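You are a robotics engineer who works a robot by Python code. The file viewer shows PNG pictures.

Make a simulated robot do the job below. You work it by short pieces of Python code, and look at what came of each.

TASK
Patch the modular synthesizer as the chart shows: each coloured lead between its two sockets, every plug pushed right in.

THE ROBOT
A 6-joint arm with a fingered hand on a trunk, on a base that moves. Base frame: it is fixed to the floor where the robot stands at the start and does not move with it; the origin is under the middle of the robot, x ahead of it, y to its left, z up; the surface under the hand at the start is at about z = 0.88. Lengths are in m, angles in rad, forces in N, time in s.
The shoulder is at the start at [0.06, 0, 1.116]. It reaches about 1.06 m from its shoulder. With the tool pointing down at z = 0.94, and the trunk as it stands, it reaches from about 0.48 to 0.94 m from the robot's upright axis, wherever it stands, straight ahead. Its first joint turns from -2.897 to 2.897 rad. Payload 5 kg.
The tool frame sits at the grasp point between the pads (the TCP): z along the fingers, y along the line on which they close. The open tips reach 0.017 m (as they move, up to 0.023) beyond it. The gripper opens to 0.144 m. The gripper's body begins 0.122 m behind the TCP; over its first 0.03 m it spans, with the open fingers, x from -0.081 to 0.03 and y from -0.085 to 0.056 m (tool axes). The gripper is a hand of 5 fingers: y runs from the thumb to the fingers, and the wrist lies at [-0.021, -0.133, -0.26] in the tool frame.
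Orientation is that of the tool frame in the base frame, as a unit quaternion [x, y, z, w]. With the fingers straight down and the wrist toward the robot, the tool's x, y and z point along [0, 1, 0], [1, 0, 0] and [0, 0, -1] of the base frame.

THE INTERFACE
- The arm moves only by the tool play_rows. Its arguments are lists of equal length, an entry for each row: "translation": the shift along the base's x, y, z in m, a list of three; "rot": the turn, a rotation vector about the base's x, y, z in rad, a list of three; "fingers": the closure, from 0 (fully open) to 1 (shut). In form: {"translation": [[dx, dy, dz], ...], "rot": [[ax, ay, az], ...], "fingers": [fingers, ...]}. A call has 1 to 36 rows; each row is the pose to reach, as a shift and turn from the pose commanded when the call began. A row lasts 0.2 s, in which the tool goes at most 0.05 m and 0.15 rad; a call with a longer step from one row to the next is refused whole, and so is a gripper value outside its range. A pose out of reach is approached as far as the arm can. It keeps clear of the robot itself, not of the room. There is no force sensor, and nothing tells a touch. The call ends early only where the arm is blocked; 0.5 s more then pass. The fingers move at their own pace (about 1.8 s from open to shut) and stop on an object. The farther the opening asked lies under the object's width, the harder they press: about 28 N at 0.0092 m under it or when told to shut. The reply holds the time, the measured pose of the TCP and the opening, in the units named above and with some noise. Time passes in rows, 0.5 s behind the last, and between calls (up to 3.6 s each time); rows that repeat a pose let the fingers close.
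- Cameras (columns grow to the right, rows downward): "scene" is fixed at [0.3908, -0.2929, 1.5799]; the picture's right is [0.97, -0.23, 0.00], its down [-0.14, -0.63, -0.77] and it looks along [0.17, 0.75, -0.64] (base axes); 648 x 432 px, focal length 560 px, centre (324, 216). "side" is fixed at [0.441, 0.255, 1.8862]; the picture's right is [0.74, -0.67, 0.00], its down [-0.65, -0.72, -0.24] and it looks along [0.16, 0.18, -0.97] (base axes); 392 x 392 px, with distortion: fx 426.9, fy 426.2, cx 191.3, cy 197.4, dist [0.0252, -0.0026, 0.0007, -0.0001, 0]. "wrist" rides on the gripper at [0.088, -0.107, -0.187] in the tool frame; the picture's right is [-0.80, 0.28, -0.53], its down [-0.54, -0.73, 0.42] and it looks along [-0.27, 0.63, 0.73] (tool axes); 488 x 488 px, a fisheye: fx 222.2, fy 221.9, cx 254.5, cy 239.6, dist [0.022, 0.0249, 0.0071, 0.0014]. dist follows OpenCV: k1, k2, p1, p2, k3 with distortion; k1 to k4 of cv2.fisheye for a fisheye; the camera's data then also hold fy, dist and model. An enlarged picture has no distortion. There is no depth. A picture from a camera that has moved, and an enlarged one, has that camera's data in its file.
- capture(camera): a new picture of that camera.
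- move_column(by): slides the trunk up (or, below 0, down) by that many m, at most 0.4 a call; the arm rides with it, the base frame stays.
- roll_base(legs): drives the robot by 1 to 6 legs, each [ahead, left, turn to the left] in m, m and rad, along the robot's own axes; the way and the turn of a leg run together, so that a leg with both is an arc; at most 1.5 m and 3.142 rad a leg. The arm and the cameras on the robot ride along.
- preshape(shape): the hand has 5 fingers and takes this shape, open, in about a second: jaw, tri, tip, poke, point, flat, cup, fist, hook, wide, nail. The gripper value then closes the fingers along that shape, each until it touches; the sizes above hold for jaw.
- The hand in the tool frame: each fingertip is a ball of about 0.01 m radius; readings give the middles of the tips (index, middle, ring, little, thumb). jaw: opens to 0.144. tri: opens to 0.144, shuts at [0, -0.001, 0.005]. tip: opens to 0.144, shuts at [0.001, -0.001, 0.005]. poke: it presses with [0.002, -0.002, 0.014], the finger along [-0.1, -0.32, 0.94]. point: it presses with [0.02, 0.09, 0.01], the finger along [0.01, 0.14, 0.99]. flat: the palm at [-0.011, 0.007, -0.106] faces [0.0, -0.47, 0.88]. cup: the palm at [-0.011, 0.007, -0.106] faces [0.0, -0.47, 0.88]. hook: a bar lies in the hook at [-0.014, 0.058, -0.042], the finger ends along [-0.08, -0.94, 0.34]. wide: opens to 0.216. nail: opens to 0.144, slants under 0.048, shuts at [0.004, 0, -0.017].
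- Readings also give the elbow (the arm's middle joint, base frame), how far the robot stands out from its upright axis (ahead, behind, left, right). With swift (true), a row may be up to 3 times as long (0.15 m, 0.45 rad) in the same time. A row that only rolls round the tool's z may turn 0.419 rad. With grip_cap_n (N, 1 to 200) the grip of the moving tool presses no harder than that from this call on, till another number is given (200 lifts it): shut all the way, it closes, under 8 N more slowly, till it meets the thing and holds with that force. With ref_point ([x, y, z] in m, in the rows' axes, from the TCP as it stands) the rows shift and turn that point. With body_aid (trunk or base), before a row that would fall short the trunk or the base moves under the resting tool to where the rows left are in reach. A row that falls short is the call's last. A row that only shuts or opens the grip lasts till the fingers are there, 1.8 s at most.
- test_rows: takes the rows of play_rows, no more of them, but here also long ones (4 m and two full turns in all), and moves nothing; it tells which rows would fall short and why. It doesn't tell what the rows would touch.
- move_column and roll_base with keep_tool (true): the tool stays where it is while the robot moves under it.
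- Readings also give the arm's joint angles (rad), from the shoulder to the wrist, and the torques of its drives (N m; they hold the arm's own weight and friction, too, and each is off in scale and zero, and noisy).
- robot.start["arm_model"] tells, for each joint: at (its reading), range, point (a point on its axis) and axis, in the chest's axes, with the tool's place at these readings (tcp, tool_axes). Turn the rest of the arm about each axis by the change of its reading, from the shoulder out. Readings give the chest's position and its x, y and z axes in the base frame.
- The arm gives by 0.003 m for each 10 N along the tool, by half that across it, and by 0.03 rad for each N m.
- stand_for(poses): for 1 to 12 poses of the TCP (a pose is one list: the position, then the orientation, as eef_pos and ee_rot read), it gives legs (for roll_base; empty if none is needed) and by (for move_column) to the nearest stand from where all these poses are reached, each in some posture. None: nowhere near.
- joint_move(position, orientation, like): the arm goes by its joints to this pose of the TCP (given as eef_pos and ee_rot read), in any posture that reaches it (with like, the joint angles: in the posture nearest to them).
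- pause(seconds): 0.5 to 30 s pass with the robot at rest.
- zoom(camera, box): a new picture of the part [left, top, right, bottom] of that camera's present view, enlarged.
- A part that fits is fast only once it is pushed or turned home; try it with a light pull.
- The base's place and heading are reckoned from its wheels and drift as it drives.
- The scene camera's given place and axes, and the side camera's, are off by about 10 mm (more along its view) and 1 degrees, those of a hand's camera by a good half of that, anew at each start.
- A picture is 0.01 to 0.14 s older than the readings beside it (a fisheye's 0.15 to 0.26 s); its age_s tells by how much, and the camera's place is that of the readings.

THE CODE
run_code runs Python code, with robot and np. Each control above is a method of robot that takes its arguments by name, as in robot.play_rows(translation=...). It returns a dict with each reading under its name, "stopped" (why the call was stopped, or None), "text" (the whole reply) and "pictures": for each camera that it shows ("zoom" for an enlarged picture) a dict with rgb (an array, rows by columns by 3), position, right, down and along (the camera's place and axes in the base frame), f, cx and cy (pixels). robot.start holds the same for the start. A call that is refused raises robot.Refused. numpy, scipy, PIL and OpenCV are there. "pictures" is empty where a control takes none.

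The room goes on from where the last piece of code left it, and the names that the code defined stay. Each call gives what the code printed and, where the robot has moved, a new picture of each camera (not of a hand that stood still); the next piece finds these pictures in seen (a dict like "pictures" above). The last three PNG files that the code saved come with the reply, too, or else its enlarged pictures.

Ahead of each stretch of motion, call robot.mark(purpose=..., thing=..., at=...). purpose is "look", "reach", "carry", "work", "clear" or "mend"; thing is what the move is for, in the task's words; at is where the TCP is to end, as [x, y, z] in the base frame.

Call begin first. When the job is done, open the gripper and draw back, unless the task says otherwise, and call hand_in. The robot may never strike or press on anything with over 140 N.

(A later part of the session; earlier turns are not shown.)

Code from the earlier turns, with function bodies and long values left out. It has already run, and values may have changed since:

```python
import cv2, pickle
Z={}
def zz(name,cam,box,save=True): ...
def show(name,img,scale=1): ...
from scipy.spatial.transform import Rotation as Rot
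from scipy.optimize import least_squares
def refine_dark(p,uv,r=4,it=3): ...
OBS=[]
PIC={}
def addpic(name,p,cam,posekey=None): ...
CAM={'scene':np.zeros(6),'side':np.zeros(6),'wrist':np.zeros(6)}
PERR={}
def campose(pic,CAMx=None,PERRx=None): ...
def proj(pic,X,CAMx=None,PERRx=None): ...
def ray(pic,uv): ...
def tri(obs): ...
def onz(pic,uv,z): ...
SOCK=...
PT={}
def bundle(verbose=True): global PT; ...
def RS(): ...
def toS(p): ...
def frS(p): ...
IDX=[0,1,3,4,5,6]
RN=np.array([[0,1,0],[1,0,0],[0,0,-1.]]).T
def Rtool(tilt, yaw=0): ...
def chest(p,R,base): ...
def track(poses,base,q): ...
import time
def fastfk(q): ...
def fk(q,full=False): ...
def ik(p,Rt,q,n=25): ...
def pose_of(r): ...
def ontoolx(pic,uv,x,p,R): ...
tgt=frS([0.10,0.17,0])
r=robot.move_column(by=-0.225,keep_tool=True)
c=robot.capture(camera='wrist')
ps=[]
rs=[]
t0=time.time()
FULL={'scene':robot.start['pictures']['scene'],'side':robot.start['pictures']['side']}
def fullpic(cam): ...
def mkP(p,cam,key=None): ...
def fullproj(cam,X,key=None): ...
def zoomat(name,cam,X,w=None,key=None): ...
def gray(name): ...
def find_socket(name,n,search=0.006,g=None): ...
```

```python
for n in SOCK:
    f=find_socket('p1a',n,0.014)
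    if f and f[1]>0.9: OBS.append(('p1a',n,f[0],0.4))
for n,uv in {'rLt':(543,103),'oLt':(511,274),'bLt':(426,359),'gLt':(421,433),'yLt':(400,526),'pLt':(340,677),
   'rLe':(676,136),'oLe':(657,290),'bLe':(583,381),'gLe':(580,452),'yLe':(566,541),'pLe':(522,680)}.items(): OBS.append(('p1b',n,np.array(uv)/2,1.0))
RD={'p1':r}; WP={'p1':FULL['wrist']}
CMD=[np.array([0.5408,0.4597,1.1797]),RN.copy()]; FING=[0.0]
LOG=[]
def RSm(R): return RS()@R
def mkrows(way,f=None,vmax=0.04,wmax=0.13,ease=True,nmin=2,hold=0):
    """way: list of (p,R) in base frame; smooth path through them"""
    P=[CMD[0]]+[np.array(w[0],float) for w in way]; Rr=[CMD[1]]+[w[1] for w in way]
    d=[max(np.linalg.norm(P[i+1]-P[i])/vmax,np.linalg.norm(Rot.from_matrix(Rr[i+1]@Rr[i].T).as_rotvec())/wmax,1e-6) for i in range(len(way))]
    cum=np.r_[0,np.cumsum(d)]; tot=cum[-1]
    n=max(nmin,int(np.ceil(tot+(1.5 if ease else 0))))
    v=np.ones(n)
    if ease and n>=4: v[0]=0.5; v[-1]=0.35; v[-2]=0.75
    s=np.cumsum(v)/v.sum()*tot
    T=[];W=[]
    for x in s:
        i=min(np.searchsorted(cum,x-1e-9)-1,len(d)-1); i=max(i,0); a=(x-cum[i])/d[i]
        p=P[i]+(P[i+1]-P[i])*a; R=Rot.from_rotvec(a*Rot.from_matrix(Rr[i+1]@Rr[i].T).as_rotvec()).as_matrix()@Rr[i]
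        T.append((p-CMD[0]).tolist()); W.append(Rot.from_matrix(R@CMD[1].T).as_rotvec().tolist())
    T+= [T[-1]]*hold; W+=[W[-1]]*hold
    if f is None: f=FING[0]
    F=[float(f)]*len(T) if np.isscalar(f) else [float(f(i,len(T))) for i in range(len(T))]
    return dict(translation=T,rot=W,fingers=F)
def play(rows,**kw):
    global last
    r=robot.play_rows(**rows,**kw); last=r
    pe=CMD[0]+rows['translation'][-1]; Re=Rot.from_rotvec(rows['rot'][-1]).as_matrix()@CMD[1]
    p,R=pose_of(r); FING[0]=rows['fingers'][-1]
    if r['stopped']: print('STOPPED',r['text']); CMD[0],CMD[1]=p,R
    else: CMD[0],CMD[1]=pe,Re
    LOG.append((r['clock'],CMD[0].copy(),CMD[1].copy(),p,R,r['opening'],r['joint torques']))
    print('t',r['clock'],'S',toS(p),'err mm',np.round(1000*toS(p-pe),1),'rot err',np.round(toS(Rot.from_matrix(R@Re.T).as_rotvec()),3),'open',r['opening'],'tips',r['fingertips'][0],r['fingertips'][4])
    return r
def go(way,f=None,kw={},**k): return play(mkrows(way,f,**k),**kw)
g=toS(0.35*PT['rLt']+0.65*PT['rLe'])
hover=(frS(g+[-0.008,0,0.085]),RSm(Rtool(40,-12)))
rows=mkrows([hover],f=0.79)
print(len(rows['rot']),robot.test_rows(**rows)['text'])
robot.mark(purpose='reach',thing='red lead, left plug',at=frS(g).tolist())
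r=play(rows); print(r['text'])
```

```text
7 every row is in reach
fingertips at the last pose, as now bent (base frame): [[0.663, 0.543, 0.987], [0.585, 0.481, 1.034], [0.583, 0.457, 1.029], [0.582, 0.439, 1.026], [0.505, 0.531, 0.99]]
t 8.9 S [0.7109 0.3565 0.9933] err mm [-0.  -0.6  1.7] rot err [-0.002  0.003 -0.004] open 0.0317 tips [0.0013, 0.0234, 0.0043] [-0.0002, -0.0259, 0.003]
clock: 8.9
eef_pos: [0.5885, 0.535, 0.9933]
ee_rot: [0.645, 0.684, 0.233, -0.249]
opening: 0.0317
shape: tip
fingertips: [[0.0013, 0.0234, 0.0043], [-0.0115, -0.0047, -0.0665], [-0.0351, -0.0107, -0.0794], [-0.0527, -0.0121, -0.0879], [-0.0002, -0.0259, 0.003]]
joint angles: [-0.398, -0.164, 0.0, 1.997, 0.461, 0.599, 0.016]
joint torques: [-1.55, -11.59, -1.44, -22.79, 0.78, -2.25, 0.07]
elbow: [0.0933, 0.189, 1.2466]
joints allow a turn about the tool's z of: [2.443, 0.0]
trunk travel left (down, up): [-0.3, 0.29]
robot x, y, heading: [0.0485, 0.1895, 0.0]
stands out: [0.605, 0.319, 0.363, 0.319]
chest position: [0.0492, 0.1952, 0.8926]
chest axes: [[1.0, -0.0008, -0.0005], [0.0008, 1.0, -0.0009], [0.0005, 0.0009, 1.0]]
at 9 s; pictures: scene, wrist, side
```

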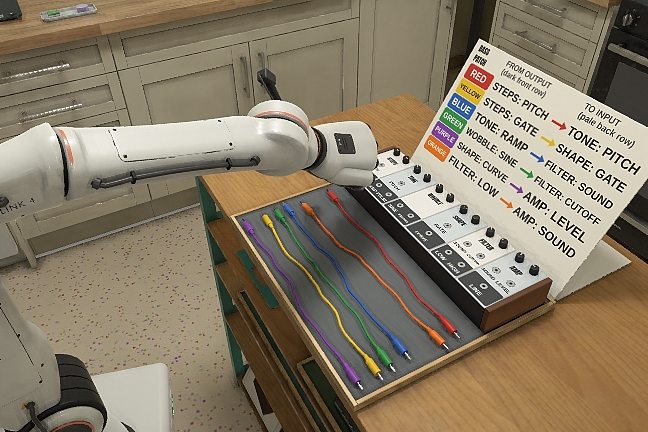

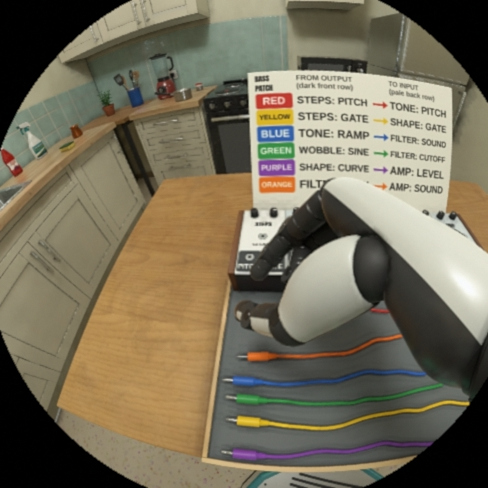

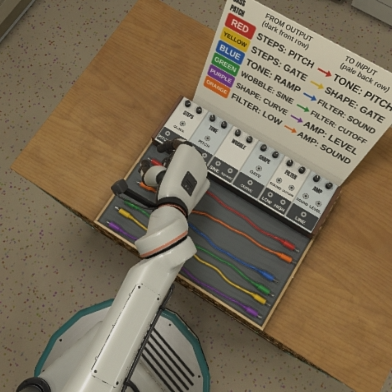

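```python
RD['p2']=r; WP['p2']=fullpic('wrist')
p,R=pose_of(r)
zoomat('p2a','wrist',p+R@[0,0,-0.01],w=130,key='p2')
zoomat('p2b','wrist',PT['gLe'],w=150,key='p2')
zoomat('p2d','side',p,w=80)
show('p2a',Z['p2a']['rgb'],2);show('p2b',Z['p2b']['rgb'],2);show('p2d',Z['p2d']['rgb'],2.4)
for n in SOCK:
    f=find_socket('p2a',n,0.014)
    if f: print(n,f[0],round(f[1],2),f[2])
```

```text
PITCHo [212.6957 134.053 ] 0.97 [-0.0025 -0.0011  0.    ]
GATEo [291.3918 104.9627] 0.26 [0.0119 0.0039 0.    ]
CLOCK [256.9214  63.673 ] 0.96 [-0.0032 -0.0013  0.    ]
TPITCH [395.01    45.7762] 0.48 [0.0039 0.01   0.    ]
PULSE [495.012  127.8498] 0.37 [ 0.003  -0.0096  0.    ]
at 9 s; pictures: p2a.png, p2b.png, p2d.png
```

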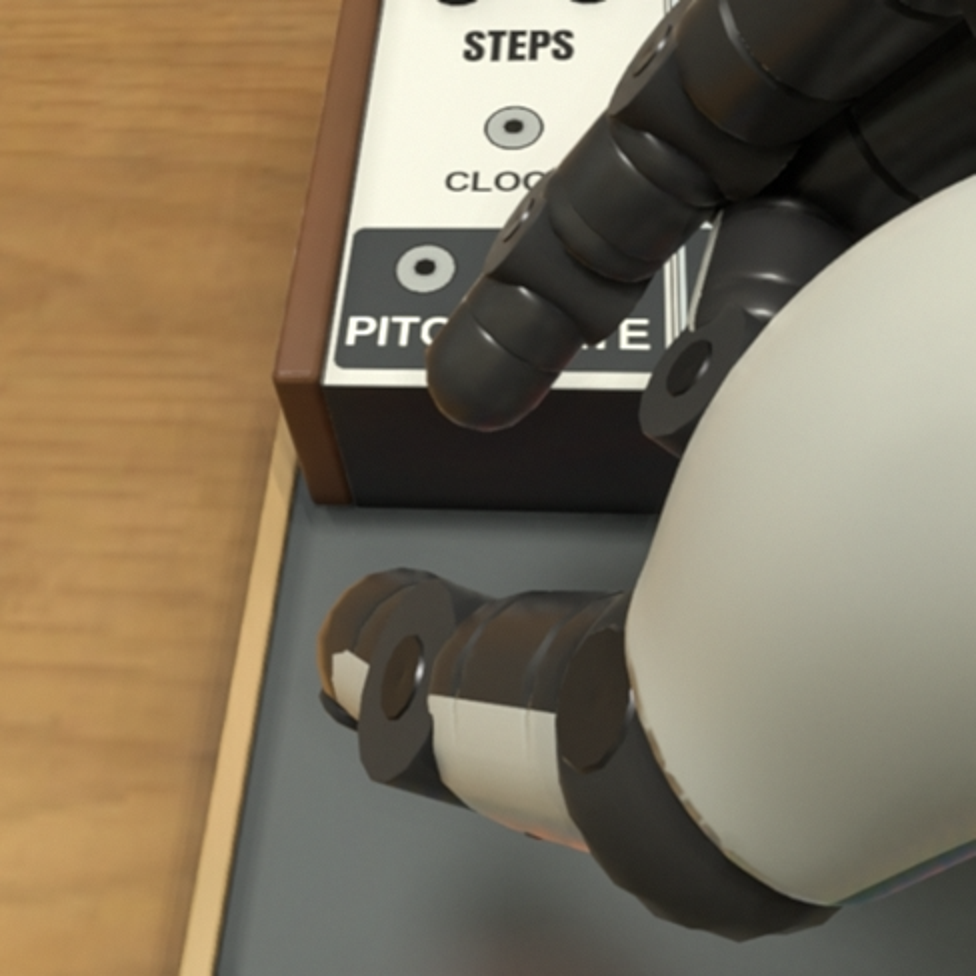

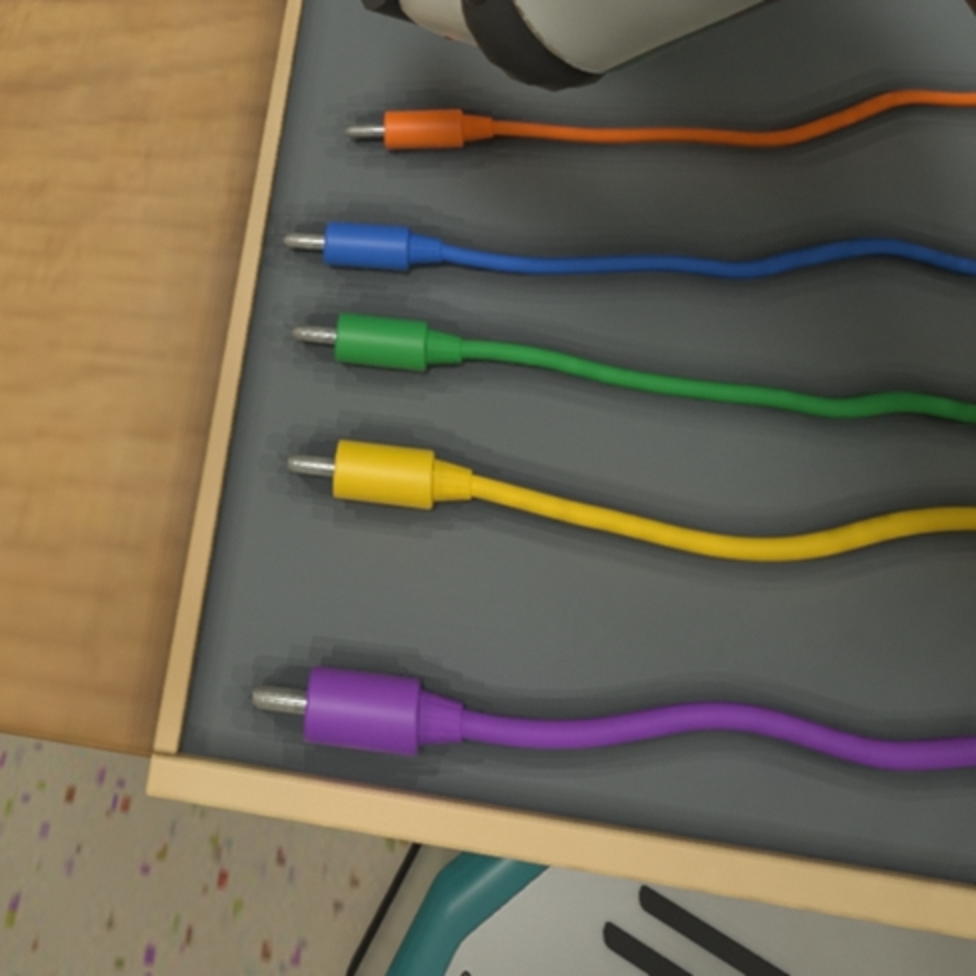

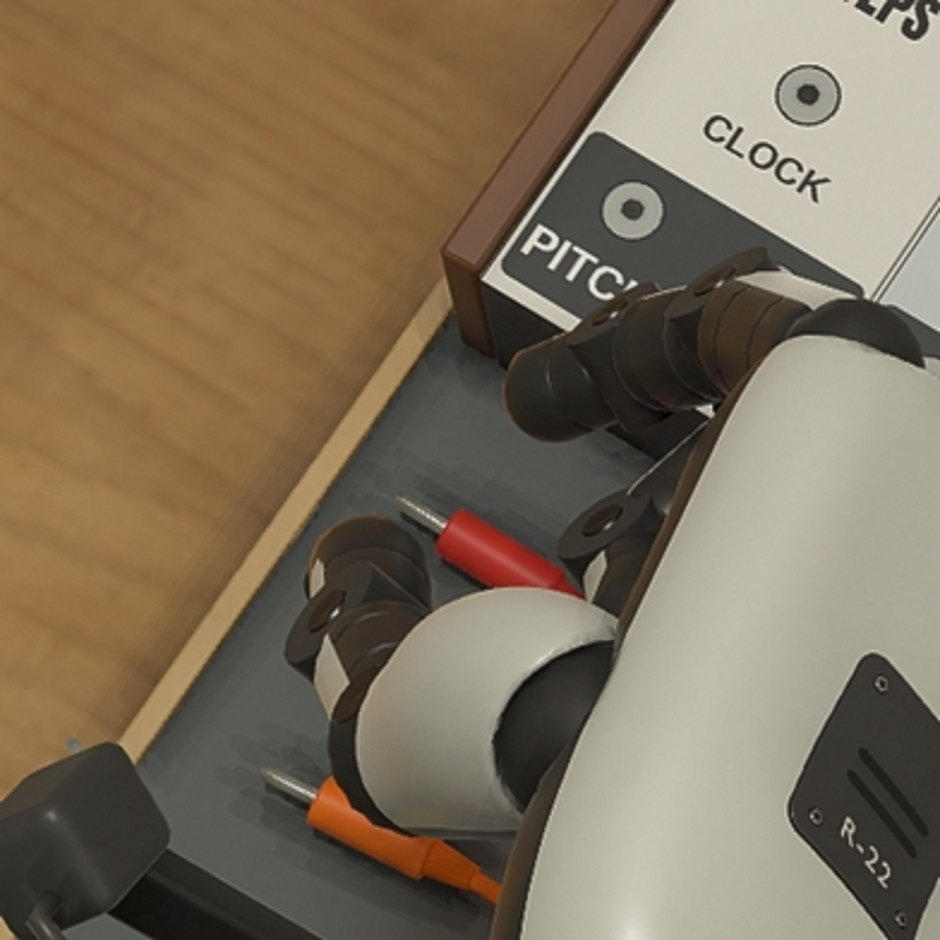

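```python
from scipy.ndimage import map_coordinates, gaussian_filter
def edge_pts(name,c,rad,a0,a1,dr=0.25,n=25):
    im=gaussian_filter(Z[name]['rgb'].astype(float),(0.8,0.8,0)); out=[]
    for a in np.radians(np.linspace(a0,a1,n)):
        rr=np.arange(rad*(1-dr),rad*(1+dr),0.1); u=c[0]+rr*np.cos(a); v=c[1]+rr*np.sin(a)
        pr=np.array([map_coordinates(im[...,k],[v-.5,u-.5],order=1) for k in range(3)])
        gr=gaussian_filter(np.gradient(pr,axis=1).sum(0),4); i=gr.argmax(); out.append((u[i],v[i]))
    return np.array(out)
def fit_ball(name,pts):
    P=PIC[name]; d=np.c_[(pts[:,0]-P['cx'])/P['f'],(pts[:,1]-P['cy'])/P['f'],np.ones(len(pts))]; d/=np.linalg.norm(d,axis=1)[:,None]
    m=d.mean(0)
    def res(x):
        c=np.array([x[0],x[1],1]); c/=np.linalg.norm(c); return (np.arccos(np.clip(d@c,-1,1))-x[2])*P['f']
    s=least_squares(res,[m[0]/m[2],m[1]/m[2],0.01],loss='soft_l1',f_scale=0.4,x_scale=0.001)
    return np.array([P['cx']+P['f']*s.x[0],P['cy']+P['f']*s.x[1]]),s.x[2],np.abs(s.fun).mean()
balls=[('p2a',2,(487,372),60,30,200,'p2',0),('p2a',2,(398,652),80,165,280,'p2',4),('p2d',2.4,(551,392),48,80,230,'p2',0),('p2d',2.4,(367,575),60,170,350,'p2',4),
('p1s',1.6,(152,400),46,0,130,'p1',4),('p1s',1.6,(850,321),41,30,170,'p1',0)]
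BALL=[]
ims={}
for name,s,c,rad,a0,a1,key,fi in balls:
    pts=edge_pts(name,np.array(c)/s,rad/s,a0,a1,0.15); cc,ang,e=fit_ball(name,pts)
    p,R=pose_of(RD[key]); X=p+R@RD[key]['fingertips'][fi]; Rc,t,_=campose(name); dist=np.linalg.norm(X-t)
    print(name,fi,cc*s,'r',round(dist*np.sin(ang),4),'e',round(e,2),'pred',proj(name,X)*s,'diff mm',(cc-proj(name,X))*dist/PIC[name]['f']*1000)
    BALL.append((name,key,fi,cc))
    im=ims.setdefault(name,cv2.resize(Z[name]['rgb'],None,fx=s,fy=s,interpolation=cv2.INTER_CUBIC))
    for q in pts: cv2.circle(im,tuple(int(x) for x in q*s),1,(0,255,0),-1)
    cv2.circle(im,tuple(int(x) for x in cc*s),3,(0,255,0),-1); cv2.circle(im,tuple(int(x) for x in proj(name,X)*s),3,(255,0,0),-1)
for k,im in ims.items(): show(k+'_o',im)
def mount(rd,wp):
    p,R=pose_of(rd); P=mkP(wp,'wrist'); return R.T@(P['pos']-p),Rot.from_matrix(R.T@P['R']).as_rotvec()
RD['p0']=robot.start; WP['p0']=robot.start['pictures']['wrist']
for k in RD: print(k,mount(RD[k],WP[k]))
```

```text
p2a 0 [485.9999 366.8556] r 0.0094 e 0.32 pred [466.2659 347.6335] diff mm [3.2012 3.1181]
p2a 4 [403.4046 652.2791] r 0.0113 e 0.23 pred [383.1758 635.0261] diff mm [2.9742 2.5367]
p2d 0 [553.8119 394.1145] r 0.009 e 0.17 pred [546.264  378.2701] diff mm [1.4399 3.0226]
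p2d 4 [368.4591 581.3147] r 0.0117 e 0.6 pred [365.9411 562.2994] diff mm [0.4757 3.5924]
p1s 4 [149.9902 395.6349] r 0.0106 e 0.4 pred [147.919  408.0216] diff mm [ 0.4617 -2.7614]
p1s 0 [851.0983 318.2907] r 0.0094 e 0.26 pred [846.8636 330.6477] diff mm [ 0.9755 -2.8465]
p1 (array([ 0.0878, -0.108 , -0.1854]), array([-0.6128,  0.8006,  2.4831]))
p2 (array([ 0.0867, -0.1078, -0.1864]), array([-0.6133,  0.7998,  2.4853]))
p0 (array([ 0.0879, -0.1063, -0.1864]), array([-0.6137,  0.7995,  2.481 ]))
at 9 s; pictures: p2a_o.png, p2d_o.png, p1s_o.png
```

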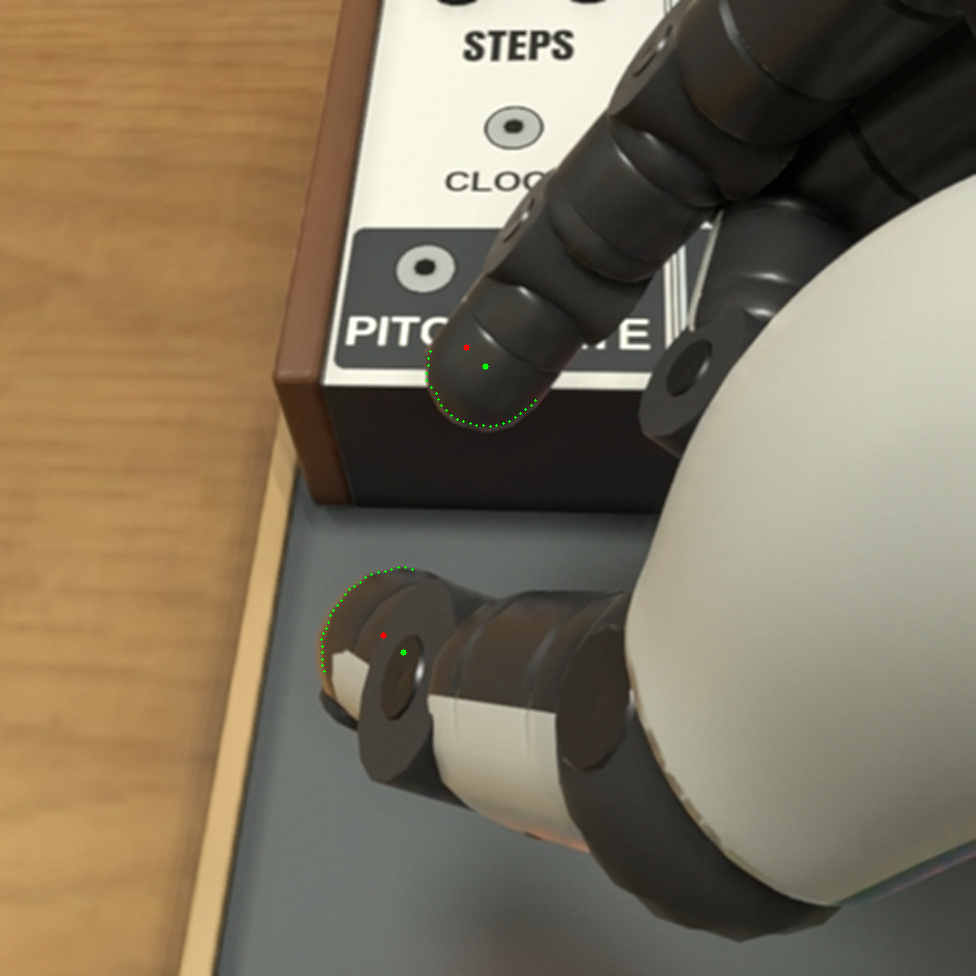

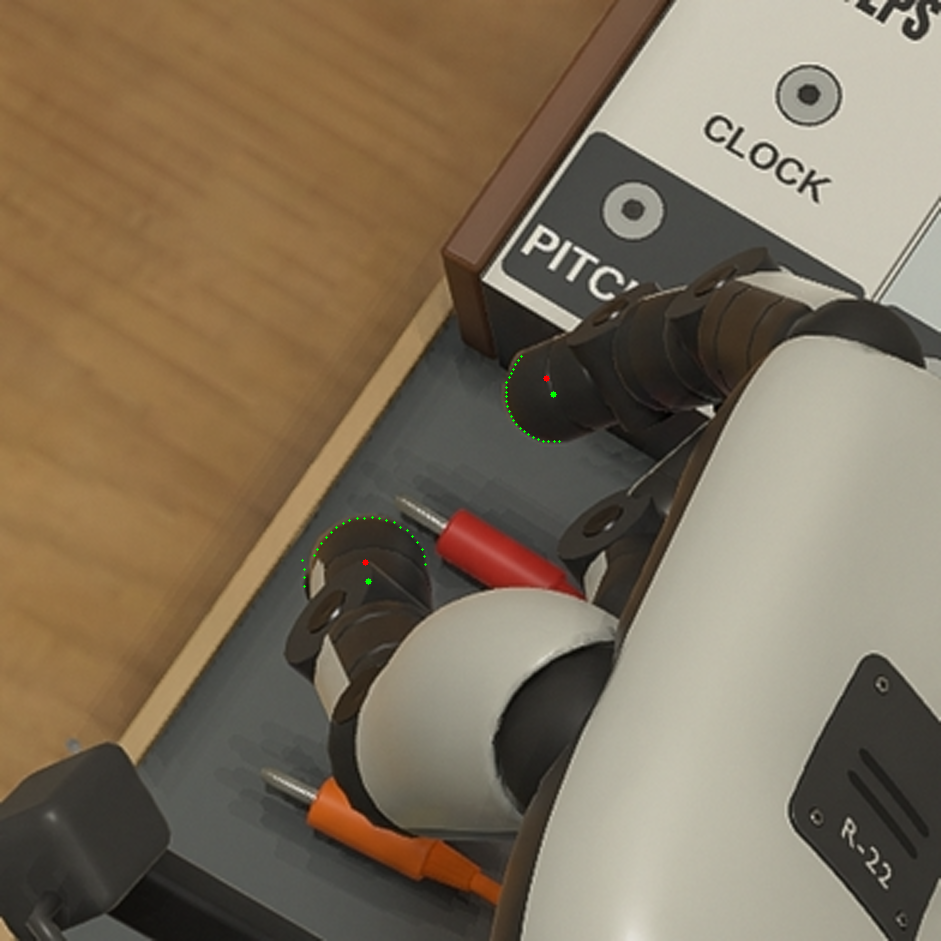

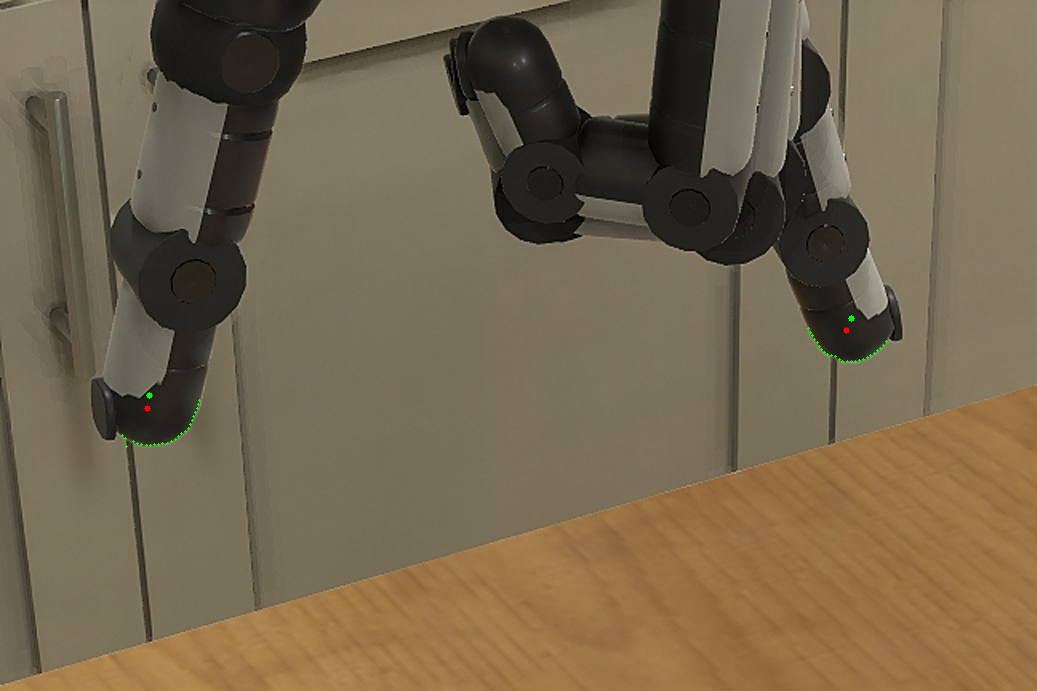

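```python
for n in ['PITCHo','CLOCK']: OBS.append(('p2a',n,find_socket('p2a',n,0.014)[0],0.4))
for n,uv in {'oLt':(347,132),'bLt':(285,241),'gLt':(293,334),'yLt':(289,464),'pLt':(253,699),
   'oLe':(494,128),'bLe':(441,252),'gLe':(462,350),'yLe':(472,486),'pLe':(462,724)}.items(): OBS.append(('p2b',n,np.array(uv)/2,1.2))
MT=np.array([0.0877,-0.1073,-0.1866]); MR=Rot.from_rotvec([-0.6133,0.8,2.4831]).as_matrix()
KP={k:mkP(WP[k],'wrist',k) for k in WP}
def toolpose(key,PE=None):
    P=KP[key]; pe=(PE if PE is not None else PERR).get(key,np.zeros(6))
    Rc=Rot.from_rotvec(pe[3:]).as_matrix()@P['R']; t=P['pos']+pe[:3]
    R=Rc@MR.T; return t-R@MT,R
TIPOFF=np.zeros(3)
KSIG={'p0':np.array([.004,.004,.001,.002,.002,.008])}
def bundle(verbose=True,usekeys=None):
    global TIPOFF
    ob=[o for o in OBS if usekeys is None or PIC[o[0]]['key'] in usekeys+[None]]
    names=sorted({o[1] for o in ob})
    for n in names:
        if n not in PT: PT[n]=tri([(o[0],o[2]) for o in ob if o[1]==n])
    keys=sorted({PIC[o[0]]['key'] for o in ob if PIC[o[0]]['key']}|{b[1] for b in BALL})
    x0=np.concatenate([CAM['scene'],CAM['side'],CAM['wrist'],TIPOFF]+[PERR.get(k,np.zeros(6)) for k in keys]+[PT[n] for n in names])
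    bypic={}
    for o in ob: bypic.setdefault(o[0],[]).append(o)
    ni={n:i for i,n in enumerate(names)}
    BP={pic:(np.array([ni[o[1]] for o in os_]),np.array([o[2] for o in os_]),np.array([o[3] for o in os_])[:,None]) for pic,os_ in bypic.items()}
    si=[ni[n] for n in SOCK]; pi=[ni[n] for n in names if len(n)==3 and n[1] in 'LR' and n[2] in 'te' and n[0].islower()]
    def unpack(x):
        C={'scene':x[:6],'side':x[6:12],'wrist':x[12:18]}
        PE={k:x[21+6*i:27+6*i] for i,k in enumerate(keys)}
        return C,x[18:21],PE,x[21+6*len(keys):].reshape(-1,3)
    def ballres(C,to,PE):
        r=[]
        for name,key,fi,cc in BALL:
            p,R=toolpose(key,PE); X=p+R@(np.array(RD[key]['fingertips'][fi])+to); dist=np.linalg.norm(X-PIC[name]['pos'])
            r.append((proj(name,X,C,PE)-cc)*dist/PIC[name]['f'])
        return np.array(r)
    def res(x):
        C,to,PE,P=unpack(x); r=[]
        for pic,(ii,uv,s) in BP.items(): r.append(((proj(pic,P[ii],C,PE)-uv)/s).ravel())
        r.append(C['scene']/np.array([.007,.007,.012,.012,.012,.012]))
        r.append(C['side']/np.array([.007,.007,.012,.012,.012,.012]))
        r.append(C['wrist']/np.array([.004,.004,.006,.007,.007,.007]))
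        r.append(to/np.array([.0004,.0004,.0012]))
        for k in keys: r.append(PE[k]/KSIG.get(k,np.array([.0006]*3+[.0015]*3)))
        zs=P[si,2]; r.append((zs-zs.mean())/0.0002)
        zp=P[pi,2]; r.append((zp-zp.mean())/0.0007)
        r.append(ballres(C,to,PE).ravel()/0.0004)
        return np.concatenate(r)
    s=least_squares(res,x0,x_scale=0.001,loss='soft_l1',f_scale=2)
    C,to,PE,P=unpack(s.x); CAM.update(C); PERR.update(PE); PT.update({n:P[i] for n,i in ni.items()}); TIPOFF=to
    if verbose:
        print('cost',s.cost,len(s.fun),'tipoff',to)
        for k in C: print(k,C[k])
        for k in PE: print(k,PE[k])
        for pic,(ii,uv,_) in BP.items(): print(pic,np.round(np.sqrt(((proj(pic,P[ii])-uv)**2).mean()),2),end='; ')
        print('\nballs mm',np.round(ballres(C,to,PE)*1000,1).tolist())
        cov=np.linalg.inv(s.jac.T@s.jac); sd=np.sqrt(np.diag(cov)); print('sd wrist',sd[12:18],'sd socket',sd[21+6*len(keys):].reshape(-1,3)[si[0]])
    return s
s=bundle()
d=PT['LINE']-PT['PITCHo']; print(np.degrees(np.arctan2(d[1],d[0])+np.pi/2),np.linalg.norm(d))
for n in ['PITCHo','GATEo','CLOCK','LINE','rLt','rLe','oLt','rRt']: print(n,toS(PT[n]))
```

```text
cost 28.349819171732822 380 tipoff [-0.0001  0.      0.0004]
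scene [-0.0022 -0.0031 -0.0031 -0.0069 -0.005   0.0091]
side [ 0.0007  0.0031  0.0025 -0.002   0.0022  0.0032]
wrist [-0.0036 -0.0006  0.0064  0.0014  0.009  -0.0084]
p0 [-0.0008  0.0028 -0.0012  0.0001 -0.0014 -0.0037]
p1 [ 0.0005 -0.0003  0.0006 -0.0011 -0.0002 -0.0001]
p2 [-0.0005  0.0003 -0.0002  0.0003  0.0006  0.0006]
s1 0.08; s2 0.03; c 0.04; w2 0.09; w3 0.06; d 0.11; e 0.05; s3 0.34; w4 0.56; b 0.54; a 0.22; w5 0.4; p1a 0.08; p1b 0.47; p2a 0.06; p2b 0.35; 
balls mm [[0.1, -0.9], [0.0, 0.2], [-0.4, 0.2], [0.5, -0.3], [-0.3, 0.1], [-0.2, 0.1]]
sd wrist [0.0008 0.0009 0.001  0.0023 0.0022 0.0027] sd socket [0.0009 0.0009 0.0012]
15.540199775983677 0.3637295865555347
PITCHo [0.7873 0.375  0.9433]
GATEo [0.7873 0.3423 0.9432]
CLOCK [0.827  0.3585 0.9432]
LINE [0.7866 0.0113 0.9432]
rLt [0.7213 0.3934 0.8992]
rLe [0.7211 0.3443 0.8995]
oLt [0.658  0.3838 0.8994]
rRt [ 0.7176 -0.0261  0.8995]
at 9 s; pictures: none, as the robot has not moved
```

```python
TH=np.arctan2(d[1],d[0])+np.pi/2
p,R=toolpose('p2')
for n,a,b in [('idxPIP',(652,52),(716,283)),('idxDIP',(520,218),(610,315)),('midDIP',(688,368),(602,518)),('thIP',(403,678),(326,611))]:
    print(n,R.T@(tri([('p2a',np.array(a)/2),('p2d',np.array(b)/2.4)])-p))
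p1,R1=toolpose('p1')
for n,uv,x in [('littlePIP',(688,206),-0.066),('littleDIP',(544,182),-0.064),('ringPIP',(733,218),-0.046),('ringPIP',(733,218),-0.05),('idxDIP',(824,242),-0.007),('littletip',(512,58),-0.0512)]:
    print(n,x,ontoolx('p1s',np.array(uv)/1.6,x,p1,R1))
print('front L top',toS(onz('p2a',np.array((325,385))/2,0.9432)),toS(onz('p2d',np.array((481,275))/2.4,0.9432)),'bottom',toS(onz('p2a',np.array((353,505))/2,0.894)))
zoomat('p2s','scene',p+R@[0,0,-0.04],w=108); show('p2s',Z['p2s']['rgb'],1.6)
for n in sorted(PT): print(n,toS(PT[n]),end='; ')
```

```text
idxPIP [ 0.0162  0.0486 -0.0459]
idxDIP [ 0.0117  0.0378 -0.012 ]
midDIP [-0.0023  0.0055 -0.0448]
thIP [ 0.0132 -0.0407 -0.0256]
littlePIP -0.066 [-0.066   0.021  -0.0582]
littleDIP -0.064 [-0.064  -0.0076 -0.0657]
ringPIP -0.046 [-0.046   0.0355 -0.0444]
ringPIP -0.05 [-0.05    0.0345 -0.0464]
idxDIP -0.007 [-0.007   0.0665 -0.0165]
littletip -0.0512 [-0.0512 -0.0107 -0.086 ]
front L top [0.7578 0.3936 0.9432] [0.7588 0.3945 0.9432] bottom [0.7587 0.3952 0.894 ]
ASOUND [0.8263 0.0291 0.9432]; CLOCK [0.8263 0.36   0.9432]; CURVE [0.7866 0.1516 0.9432]; CUTOFF [0.8263 0.0658 0.9432]; FSOUND [0.8263 0.0985 0.9432]; GATEo [0.7867 0.3437 0.9432]; HIGH [0.7866 0.0658 0.9432]; LEVEL [ 0.8263 -0.0037  0.9432]; LINE [0.7866 0.0127 0.9432]; LOW [0.7866 0.0986 0.9432]; PITCHo [0.7866 0.3764 0.9433]; PULSE [0.7866 0.2742 0.9433]; RAMP [0.7867 0.307  0.9432]; SGATE [0.8263 0.1516 0.9432]; SINE [0.7866 0.2375 0.9433]; SQUARE [0.7866 0.2047 0.9433]; TPITCH [0.8262 0.2906 0.9433]; bLe [0.627  0.3515 0.8989]; bLt [0.6263 0.4008 0.8992]; bRe [0.6312 0.0299 0.8992]; bRt [ 0.6318 -0.0191  0.8995]; gLe [0.6048 0.3453 0.8988]; gLt [0.6048 0.394  0.899 ]; gRe [0.6007 0.0232 0.8994]; gRt [ 0.6005 -0.0257  0.8995]; oLe [0.6614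 0.3362 0.8994]; oLt [0.6574 0.3849 0.8994]; oRe [0.6871 0.0155 0.8993]; oRt [ 0.6909 -0.0332  0.8994]; pLe [0.54   0.3427 0.8991]; pLt [0.539  0.3919 0.8991]; pRe [0.5445 0.0211 0.8994]; pRt [ 0.5454 -0.0279  0.8996]; rLe [0.7205 0.3456 0.8995]; rLt [0.7206 0.3947 0.8992]; rRe [0.7179 0.0243 0.8995]; rRt [ 0.7177 -0.0248  0.8995]; yLe [0.578  0.3415 0.8994]; yLt [0.5781 0.3906 0.8991]; yRe [0.5777 0.0198 0.8995]; yRt [ 0.5781 -0.029   0.8996];
at 9 s; pictures: p2s.png
```

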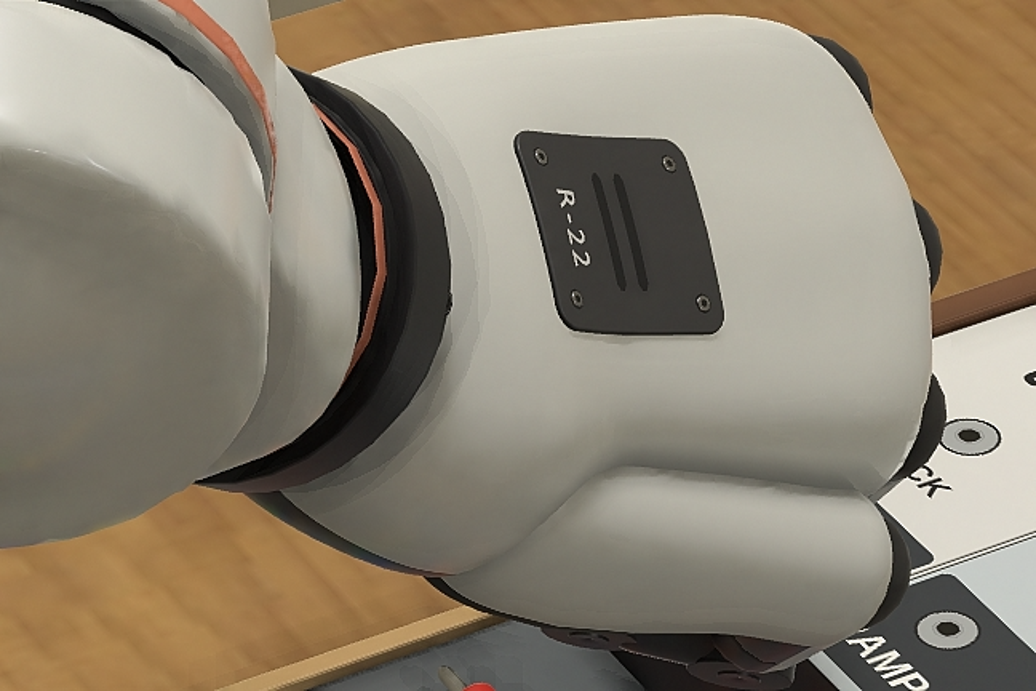

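```python
ZT=0.8938; ZP=0.9432; AF=0.758
def handcaps(gap):
    # gap: reading of the opening
    yi=0.0234-(0.0317-gap)/2; yt=-0.0259+(0.0317-gap)/2
    it=np.array([0.0013,yi,0.0043]); iD=np.array([0.002,yi+0.0145+max(0,0.0317-gap)*0.08,-0.012]); iP=np.array([0.006,0.0486-(0.0234-yi)*0.4,-0.046]); iM=np.array([0.012,0.035,-0.097])
    tt=np.array([-0.0002,yt,0.003]); tI=np.array([0.001,yt-0.015,-0.0256]); tM=np.array([0.004,-0.047,-0.078]); tB=np.array([0.008,-0.05,-0.13])
    C={'i1':(it,iD,0.0093,0.0105),'i2':(iD,iP,0.0105,0.0115),'i3':(iP,iM,0.0115,0.013),'t1':(tt,tI,0.0108,0.013),'t2':(tI,tM,0.013,0.015),'t3':(tM,tB,0.016,0.02)}
    for n,tip,D,P_,M in [('m',(-0.0115,-0.0047,-0.0665),(-0.012,0.0055,-0.045),(-0.012,0.0395,-0.036),(-0.012,0.038,-0.093)),('r',(-0.035,-0.0107,-0.079),(-0.036,0.001,-0.056),(-0.037,0.035,-0.046),(-0.036,0.036,-0.1)),('l',(-0.0527,-0.012,-0.088),(-0.055,-0.007,-0.065),(-0.057,0.022,-0.057),(-0.06,0.031,-0.113))]:
        C[n+'1']=(np.array(tip),np.array(D),0.0095,0.0105); C[n+'2']=(np.array(D),np.array(P_),0.0105,0.0115); C[n+'3']=(np.array(P_),np.array(M),0.0115,0.013)
    C['palm']=(np.array([-0.063,0.025,-0.115]),np.array([-0.045,-0.055,-0.17]),0.019,0.024)
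    C['cam']=(np.array([0.088,-0.107,-0.187]),np.array([0.095,-0.125,-0.208]),0.025,0.025)
    return C
def spheres(p,R,gap):
    X=[];r=[];N=[]
    for n,(a,b,r0,r1) in handcaps(gap).items():
        for s in np.linspace(0,1,9): X.append(p+R@(a+(b-a)*s)); r.append(r0+(r1-r0)*s); N.append(n+('' if s else '0'))
    return np.array(X),np.array(r),N
def boxd(X,lo,hi):
    d=np.maximum(np.array(lo)-X,X-np.array(hi)); return np.linalg.norm(np.maximum(d,0),axis=1)+np.minimum(d.max(1),0)
def segd(X,a,b):
    a=np.array(a);b=np.array(b); s=np.clip((X-a)@(b-a)/((b-a)@(b-a)),0,1); return np.linalg.norm(X-(a+s[:,None]*(b-a)),axis=1)
KN=[(0.875,0.3600-0.0695*m+s) for m in range(6) for s in (0.0155,-0.0155)]
PLUGGED={}
def clear(p,R,gap,extra={}):
    X,r,N=spheres(np.array(p),R,gap); out={}
    def put(k,d,skip=()):
        d=d-r
        for i,n in enumerate(N):
            if n in skip: d[i]=9
        i=d.argmin(); out[k]=(round(d[i]*1000,1),N[i])
    put('synth',boxd(X,(AF,-0.031,0.88),(0.885,0.404,ZP+0.0015)))
    put('tray',X[:,2]-ZT,skip=('i10','t10','i1','t1'))
    put('knob',np.min([segd(X,(a,l,ZP),(a,l,ZP+0.006))-0.0085 for a,l in KN],axis=0))
    for n in PLUGGED:
        s=toS(PT[n]); put(n,np.minimum(segd(X,s,s+[0,0,0.023])-0.006,segd(X,s,s+[0,0,0.035])-0.0035))
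    for n,(a,b,rr) in extra.items(): put(n,segd(X,a,b)-rr)
    return out
def Rt3(tilt,yaw=0,roll=0):
    # roll>0 lowers the index tip (about the horizontal line along the plug)
    return Rot.from_euler('z',yaw,degrees=True).as_matrix()@Rot.from_euler('y',roll,degrees=True).as_matrix()@Rtool(tilt)
def barrel(n):
    t=toS(PT[n+'t']);e=toS(PT[n+'e']);u=(e-t)/np.linalg.norm(e-t); return (t+u*0.016,t+u*0.037,0.0055)
for tilt in (35,40):
  for yaw in (-20,-25,-30,-35):
    R=Rt3(tilt,yaw,1.5); gap=0.030
    it=handcaps(gap)['i1'][0]; tt=handcaps(gap)['t1'][0]
    p=np.array([0.7205+0.0165,0.360,ZT+0.0105])-R@it
    print(tilt,yaw,'thumb',p+R@tt,clear(p,R,gap,{'red':barrel('rL'),'or':barrel('oL')}))
for yaw in (0,-5,-10,-15):
  for A in (0.708,0.704,0.70):
    R=Rt3(40,yaw,1.5); gap=0.022
    it=handcaps(gap)['i1'][0]; tt=handcaps(gap)['t1'][0]
    p=np.array([A+0.0145,0.361,ZT+0.0105])-R@it
    print(yaw,A,'thumb',p+R@tt,clear(p,R,gap,{'or':barrel('oL')}))
```

```text
35 -20 thumb [0.6916 0.3744 0.9058] {'synth': (np.float64(-6.4), 'i2'), 'tray': (np.float64(13.4), 'i20'), 'knob': (np.float64(102.5), 'i2'), 'red': (np.float64(2.4), 'i10'), 'or': (np.float64(12.6), 't1')}
35 -25 thumb [0.693  0.3783 0.9058] {'synth': (np.float64(-3.7), 'i2'), 'tray': (np.float64(13.4), 'i20'), 'knob': (np.float64(105.6), 'i2'), 'red': (np.float64(2.4), 'i10'), 'or': (np.float64(13.6), 't1')}
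35 -30 thumb [0.6948 0.3821 0.9058] {'synth': (np.float64(-0.9), 'i2'), 'tray': (np.float64(13.4), 'i20'), 'knob': (np.float64(108.6), 'i2'), 'red': (np.float64(2.4), 'i10'), 'or': (np.float64(15.6), 't1')}
35 -35 thumb [0.6969 0.3857 0.9058] {'synth': (np.float64(2.0), 'i2'), 'tray': (np.float64(13.4), 'i20'), 'knob': (np.float64(111.6), 'i2'), 'red': (np.float64(2.4), 'i10'), 'or': (np.float64(18.2), 't1')}
40 -20 thumb [0.6916 0.3744 0.9056] {'synth': (np.float64(-5.8), 'i2'), 'tray': (np.float64(8.5), 'l2'), 'knob': (np.float64(103.9), 'i2'), 'red': (np.float64(2.4), 'i10'), 'or': (np.float64(11.4), 't1')}
40 -25 thumb [0.693  0.3783 0.9056] {'synth': (np.float64(-2.6), 'i2'), 'tray': (np.float64(8.5), 'l2'), 'knob': (np.float64(107.0), 'i2'), 'red': (np.float64(2.4), 'i10'), 'or': (np.float64(12.3), 't1')}
40 -30 thumb [0.6948 0.3821 0.9056] {'synth': (np.float64(0.7), 'i2'), 'tray': (np.float64(8.5), 'l2'), 'knob': (np.float64(110.1), 'i2'), 'red': (np.float64(2.4), 'i10'), 'or': (np.float64(13.9), 't1')}
40 -35 thumb [0.6969 0.3857 0.9056] {'synth': (np.float64(3.9), 'i1'), 'tray': (np.float64(8.5), 'l2'), 'knob': (np.float64(113.4), 'i2'), 'red': (np.float64(2.4), 'i10'), 'or': (np.float64(16.3), 't1')}
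0 0.708 thumb [0.6829 0.359  0.9054] {'synth': (np.float64(-5.2), 'i2'), 'tray': (np.float64(8.4), 'l2'), 'knob': (np.float64(103.9), 'i2'), 'or': (np.float64(5.6), 't1')}
0 0.704 thumb [0.6789 0.359  0.9054] {'synth': (np.float64(-1.2), 'i2'), 'tray': (np.float64(8.4), 'l2'), 'knob': (np.float64(107.9), 'i2'), 'or': (np.float64(2.5), 't1')}
0 0.7 thumb [0.6749 0.359  0.9054] {'synth': (np.float64(2.8), 'i2'), 'tray': (np.float64(8.4), 'l2'), 'knob': (np.float64(111.9), 'i2'), 'or': (np.float64(-0.5), 't1')}
-5 0.708 thumb [0.6829 0.3625 0.9054] {'synth': (np.float64(-2.6), 'i2'), 'tray': (np.float64(8.4), 'l2'), 'knob': (np.float64(106.8), 'i2'), 'or': (np.float64(5.4), 't1')}
-5 0.704 thumb [0.6789 0.3625 0.9054] {'synth': (np.float64(1.4), 'i2'), 'tray': (np.float64(8.4), 'l2'), 'knob': (np.float64(110.8), 'i2'), 'or': (np.float64(2.4), 't1')}
-5 0.7 thumb [0.6749 0.3625 0.9054] {'synth': (np.float64(5.4), 'i2'), 'tray': (np.float64(8.4), 'l2'), 'knob': (np.float64(114.7), 'i2'), 'or': (np.float64(-0.5), 't1')}
-10 0.708 thumb [0.6832 0.3659 0.9054] {'synth': (np.float64(0.3), 'i2'), 'tray': (np.float64(8.4), 'l2'), 'knob': (np.float64(109.8), 'i2'), 'or': (np.float64(5.5), 't1')}
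-10 0.704 thumb [0.6792 0.3659 0.9054] {'synth': (np.float64(4.2), 'i2'), 'tray': (np.float64(8.4), 'l2'), 'knob': (np.float64(113.8), 'i2'), 'or': (np.float64(2.6), 't1')}
-10 0.7 thumb [0.6752 0.3659 0.9054] {'synth': (np.float64(8.2), 'i2'), 'tray': (np.float64(8.4), 'l2'), 'knob': (np.float64(117.8), 'i2'), 'or': (np.float64(-0.3), 't1')}
-15 0.708 thumb [0.6837 0.3693 0.9054] {'synth': (np.float64(3.2), 'i2'), 'tray': (np.float64(8.4), 'l2'), 'knob': (np.float64(113.1), 'i2'), 'or': (np.float64(5.9), 't1')}
-15 0.704 thumb [0.6797 0.3693 0.9054] {'synth': (np.float64(7.2), 'i2'), 'tray': (np.float64(8.4), 'l2'), 'knob': (np.float64(117.0), 'i2'), 'or': (np.float64(2.9), 't1')}
-15 0.7 thumb [0.6757 0.3693 0.9054] {'synth': (np.float64(11.2), 'i2'), 'tray': (np.float64(8.4), 'l2'), 'knob': (np.float64(121.0), 'i2'), 'or': (np.float64(0.1), 't1')}
at 9 s; pictures: none, as the robot has not moved
```

```python
def basest(): 
    c=toS(last['chest position']); return (c[0],c[1],-TH,c[2])
def chk(poses):
    for (q,e,s),(p,R) in zip(track(poses,basest(),np.array(last['joint angles'])),poses): print(np.round(p,3),np.round(q[IDX],2),'err',round(e,4),'sv',round(s,3))
def at_index(A,L,z,R,gap): return np.array([A,L,z])-R@handcaps(gap)['i1'][0]
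for yaw,roll in [(-33,2),(-36,2),(-40,2)]:
    R1_=Rt3(40,yaw,roll); P1=at_index(0.737,0.361,ZT+0.0108,R1_,0.032)
    R2_=Rt3(40,-14,2); P2=at_index(0.7195,0.362,ZT+0.0108,R2_,0.022)
    print(yaw,clear(P1,R1_,0.032,{'red':barrel('rL'),'or':barrel('oL')}), P1+R1_@handcaps(0.032)['t1'][0])
    chk([(P1+[0,0,0.05],R1_),(P1,R1_),(P2,R2_)])
```

```text
-33 {'synth': (np.float64(2.9), 'i2'), 'tray': (np.float64(8.8), 'l2'), 'knob': (np.float64(112.4), 'i2'), 'red': (np.float64(2.5), 'i10'), 'or': (np.float64(15.6), 't1')} [0.6943 0.3863 0.9064]
[0.715 0.371 0.958] [-0.62 -0.18  2.09 -0.54  0.45  1.39] err 0.0 sv 0.042
[0.715 0.371 0.908] [-0.62 -0.13  2.18 -0.69  0.32  1.62] err 0.0001 sv 0.033
[0.701 0.363 0.908] [-0.42 -0.12  2.16  0.72  0.4  -0.13] err 0.0 sv 0.026
-36 {'synth': (np.float64(4.3), 'i1'), 'tray': (np.float64(8.8), 'l2'), 'knob': (np.float64(114.1), 'i2'), 'red': (np.float64(2.5), 'i10'), 'or': (np.float64(17.5), 't1')} [0.6957 0.3885 0.9064]
[0.716 0.372 0.958] [-0.65 -0.18  2.09 -0.69  0.49  1.56] err 0.0 sv 0.042
[0.716 0.372 0.908] [-0.65 -0.13  2.17 -0.86  0.37  1.81] err 0.0001 sv 0.039
[0.701 0.363 0.908] [-0.42 -0.12  2.16  0.72  0.4  -0.13] err 0.0 sv 0.026
-40 {'synth': (np.float64(5.4), 'i1'), 'tray': (np.float64(8.8), 'l2'), 'knob': (np.float64(116.0), 'i2'), 'red': (np.float64(2.5), 'i10'), 'or': (np.float64(20.3), 't1')} [0.6978 0.3913 0.9064]
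[0.717 0.373 0.958] [-0.7  -0.17  2.08 -0.84  0.56  1.73] err 0.0 sv 0.043
[0.717 0.373 0.908] [-0.7  -0.12  2.17 -1.01  0.46  1.98] err 0.0001 sv 0.047
[0.701 0.363 0.908] [-0.42 -0.12  2.16  0.72  0.4  -0.13] err 0.0001 sv 0.025
at 9 s; pictures: none, as the robot has not moved
```

```python
def f_for(gap): return 1-gap/0.144
Rk=Rt3(40,-15,9)
it=np.array([0.001,0.052,0.0055])
Pk=np.array([0.7395,0.3595,ZT+0.0105])-Rk@it
print(Pk,'thumb',Pk+Rk@[0,-0.056,0.0035])
chk([(Pk+[0,0,0.03],Rk),(Pk,Rk),(Pk+[-0.02,0,0],Rk)])
robot.mark(purpose='reach',thing='red lead, left plug',at=frS(Pk).tolist())
r=go([(frS(Pk+[0,0,0.065]),RSm(Rk)),(frS(Pk+[0,0,0.02]),RSm(Rk))],f=f_for(0.092),vmax=0.02,wmax=0.06)
print(r['fingertips'],r['joint torques'])
def look(key,r=None):
    RD[key]=r or last; WP[key]=fullpic('wrist'); KP[key]=mkP(WP[key],'wrist',key); return toolpose(key)
p,R=look('p3')
X=p+R@r['fingertips'][0]; print('index',toS(X),'thumb',toS(p+R@r['fingertips'][4]))
zoomat('p3a','wrist',X,w=110,key='p3'); zoomat('p3d','side',X,w=66); zoomat('p3s','scene',X)
show('p3a',Z['p3a']['rgb'],2);show('p3d',Z['p3d']['rgb'],2.4);show('p3s',Z['p3s']['rgb'],1.6)
```

```text
[0.6893 0.3685 0.916 ] thumb [0.6361 0.3851 0.9221]
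[0.689 0.368 0.946] [-0.43 -0.14  2.04  0.38  0.63  0.17] err 0.0 sv 0.061
[0.689 0.368 0.916] [-0.43 -0.11  2.1   0.48  0.55  0.11] err 0.0 sv 0.057
[0.669 0.368 0.916] [-0.43 -0.17  2.15  0.47  0.55  0.13] err 0.0 sv 0.056
t 10.9 S [0.6885 0.367  0.9377] err mm [-0.8 -1.5  1.7] rot err [ 0.002  0.    -0.   ] open 0.0877 tips [0.0006, 0.0563, 0.0051] [-0.0007, -0.0567, 0.0032]
[[0.0006, 0.0563, 0.0051], [-0.0116, -0.0044, -0.0661], [-0.0351, -0.0107, -0.0794], [-0.0527, -0.0121, -0.0879], [-0.0007, -0.0567, 0.0032]] [-1.79, -11.9, -1.52, -22.86, 0.73, -2.16, 0.05]
index [0.7422 0.3569 0.9249] thumb [0.6339 0.3836 0.9431]
at 11 s; pictures: scene, wrist, side, p3a.png, p3d.png, p3s.png
```

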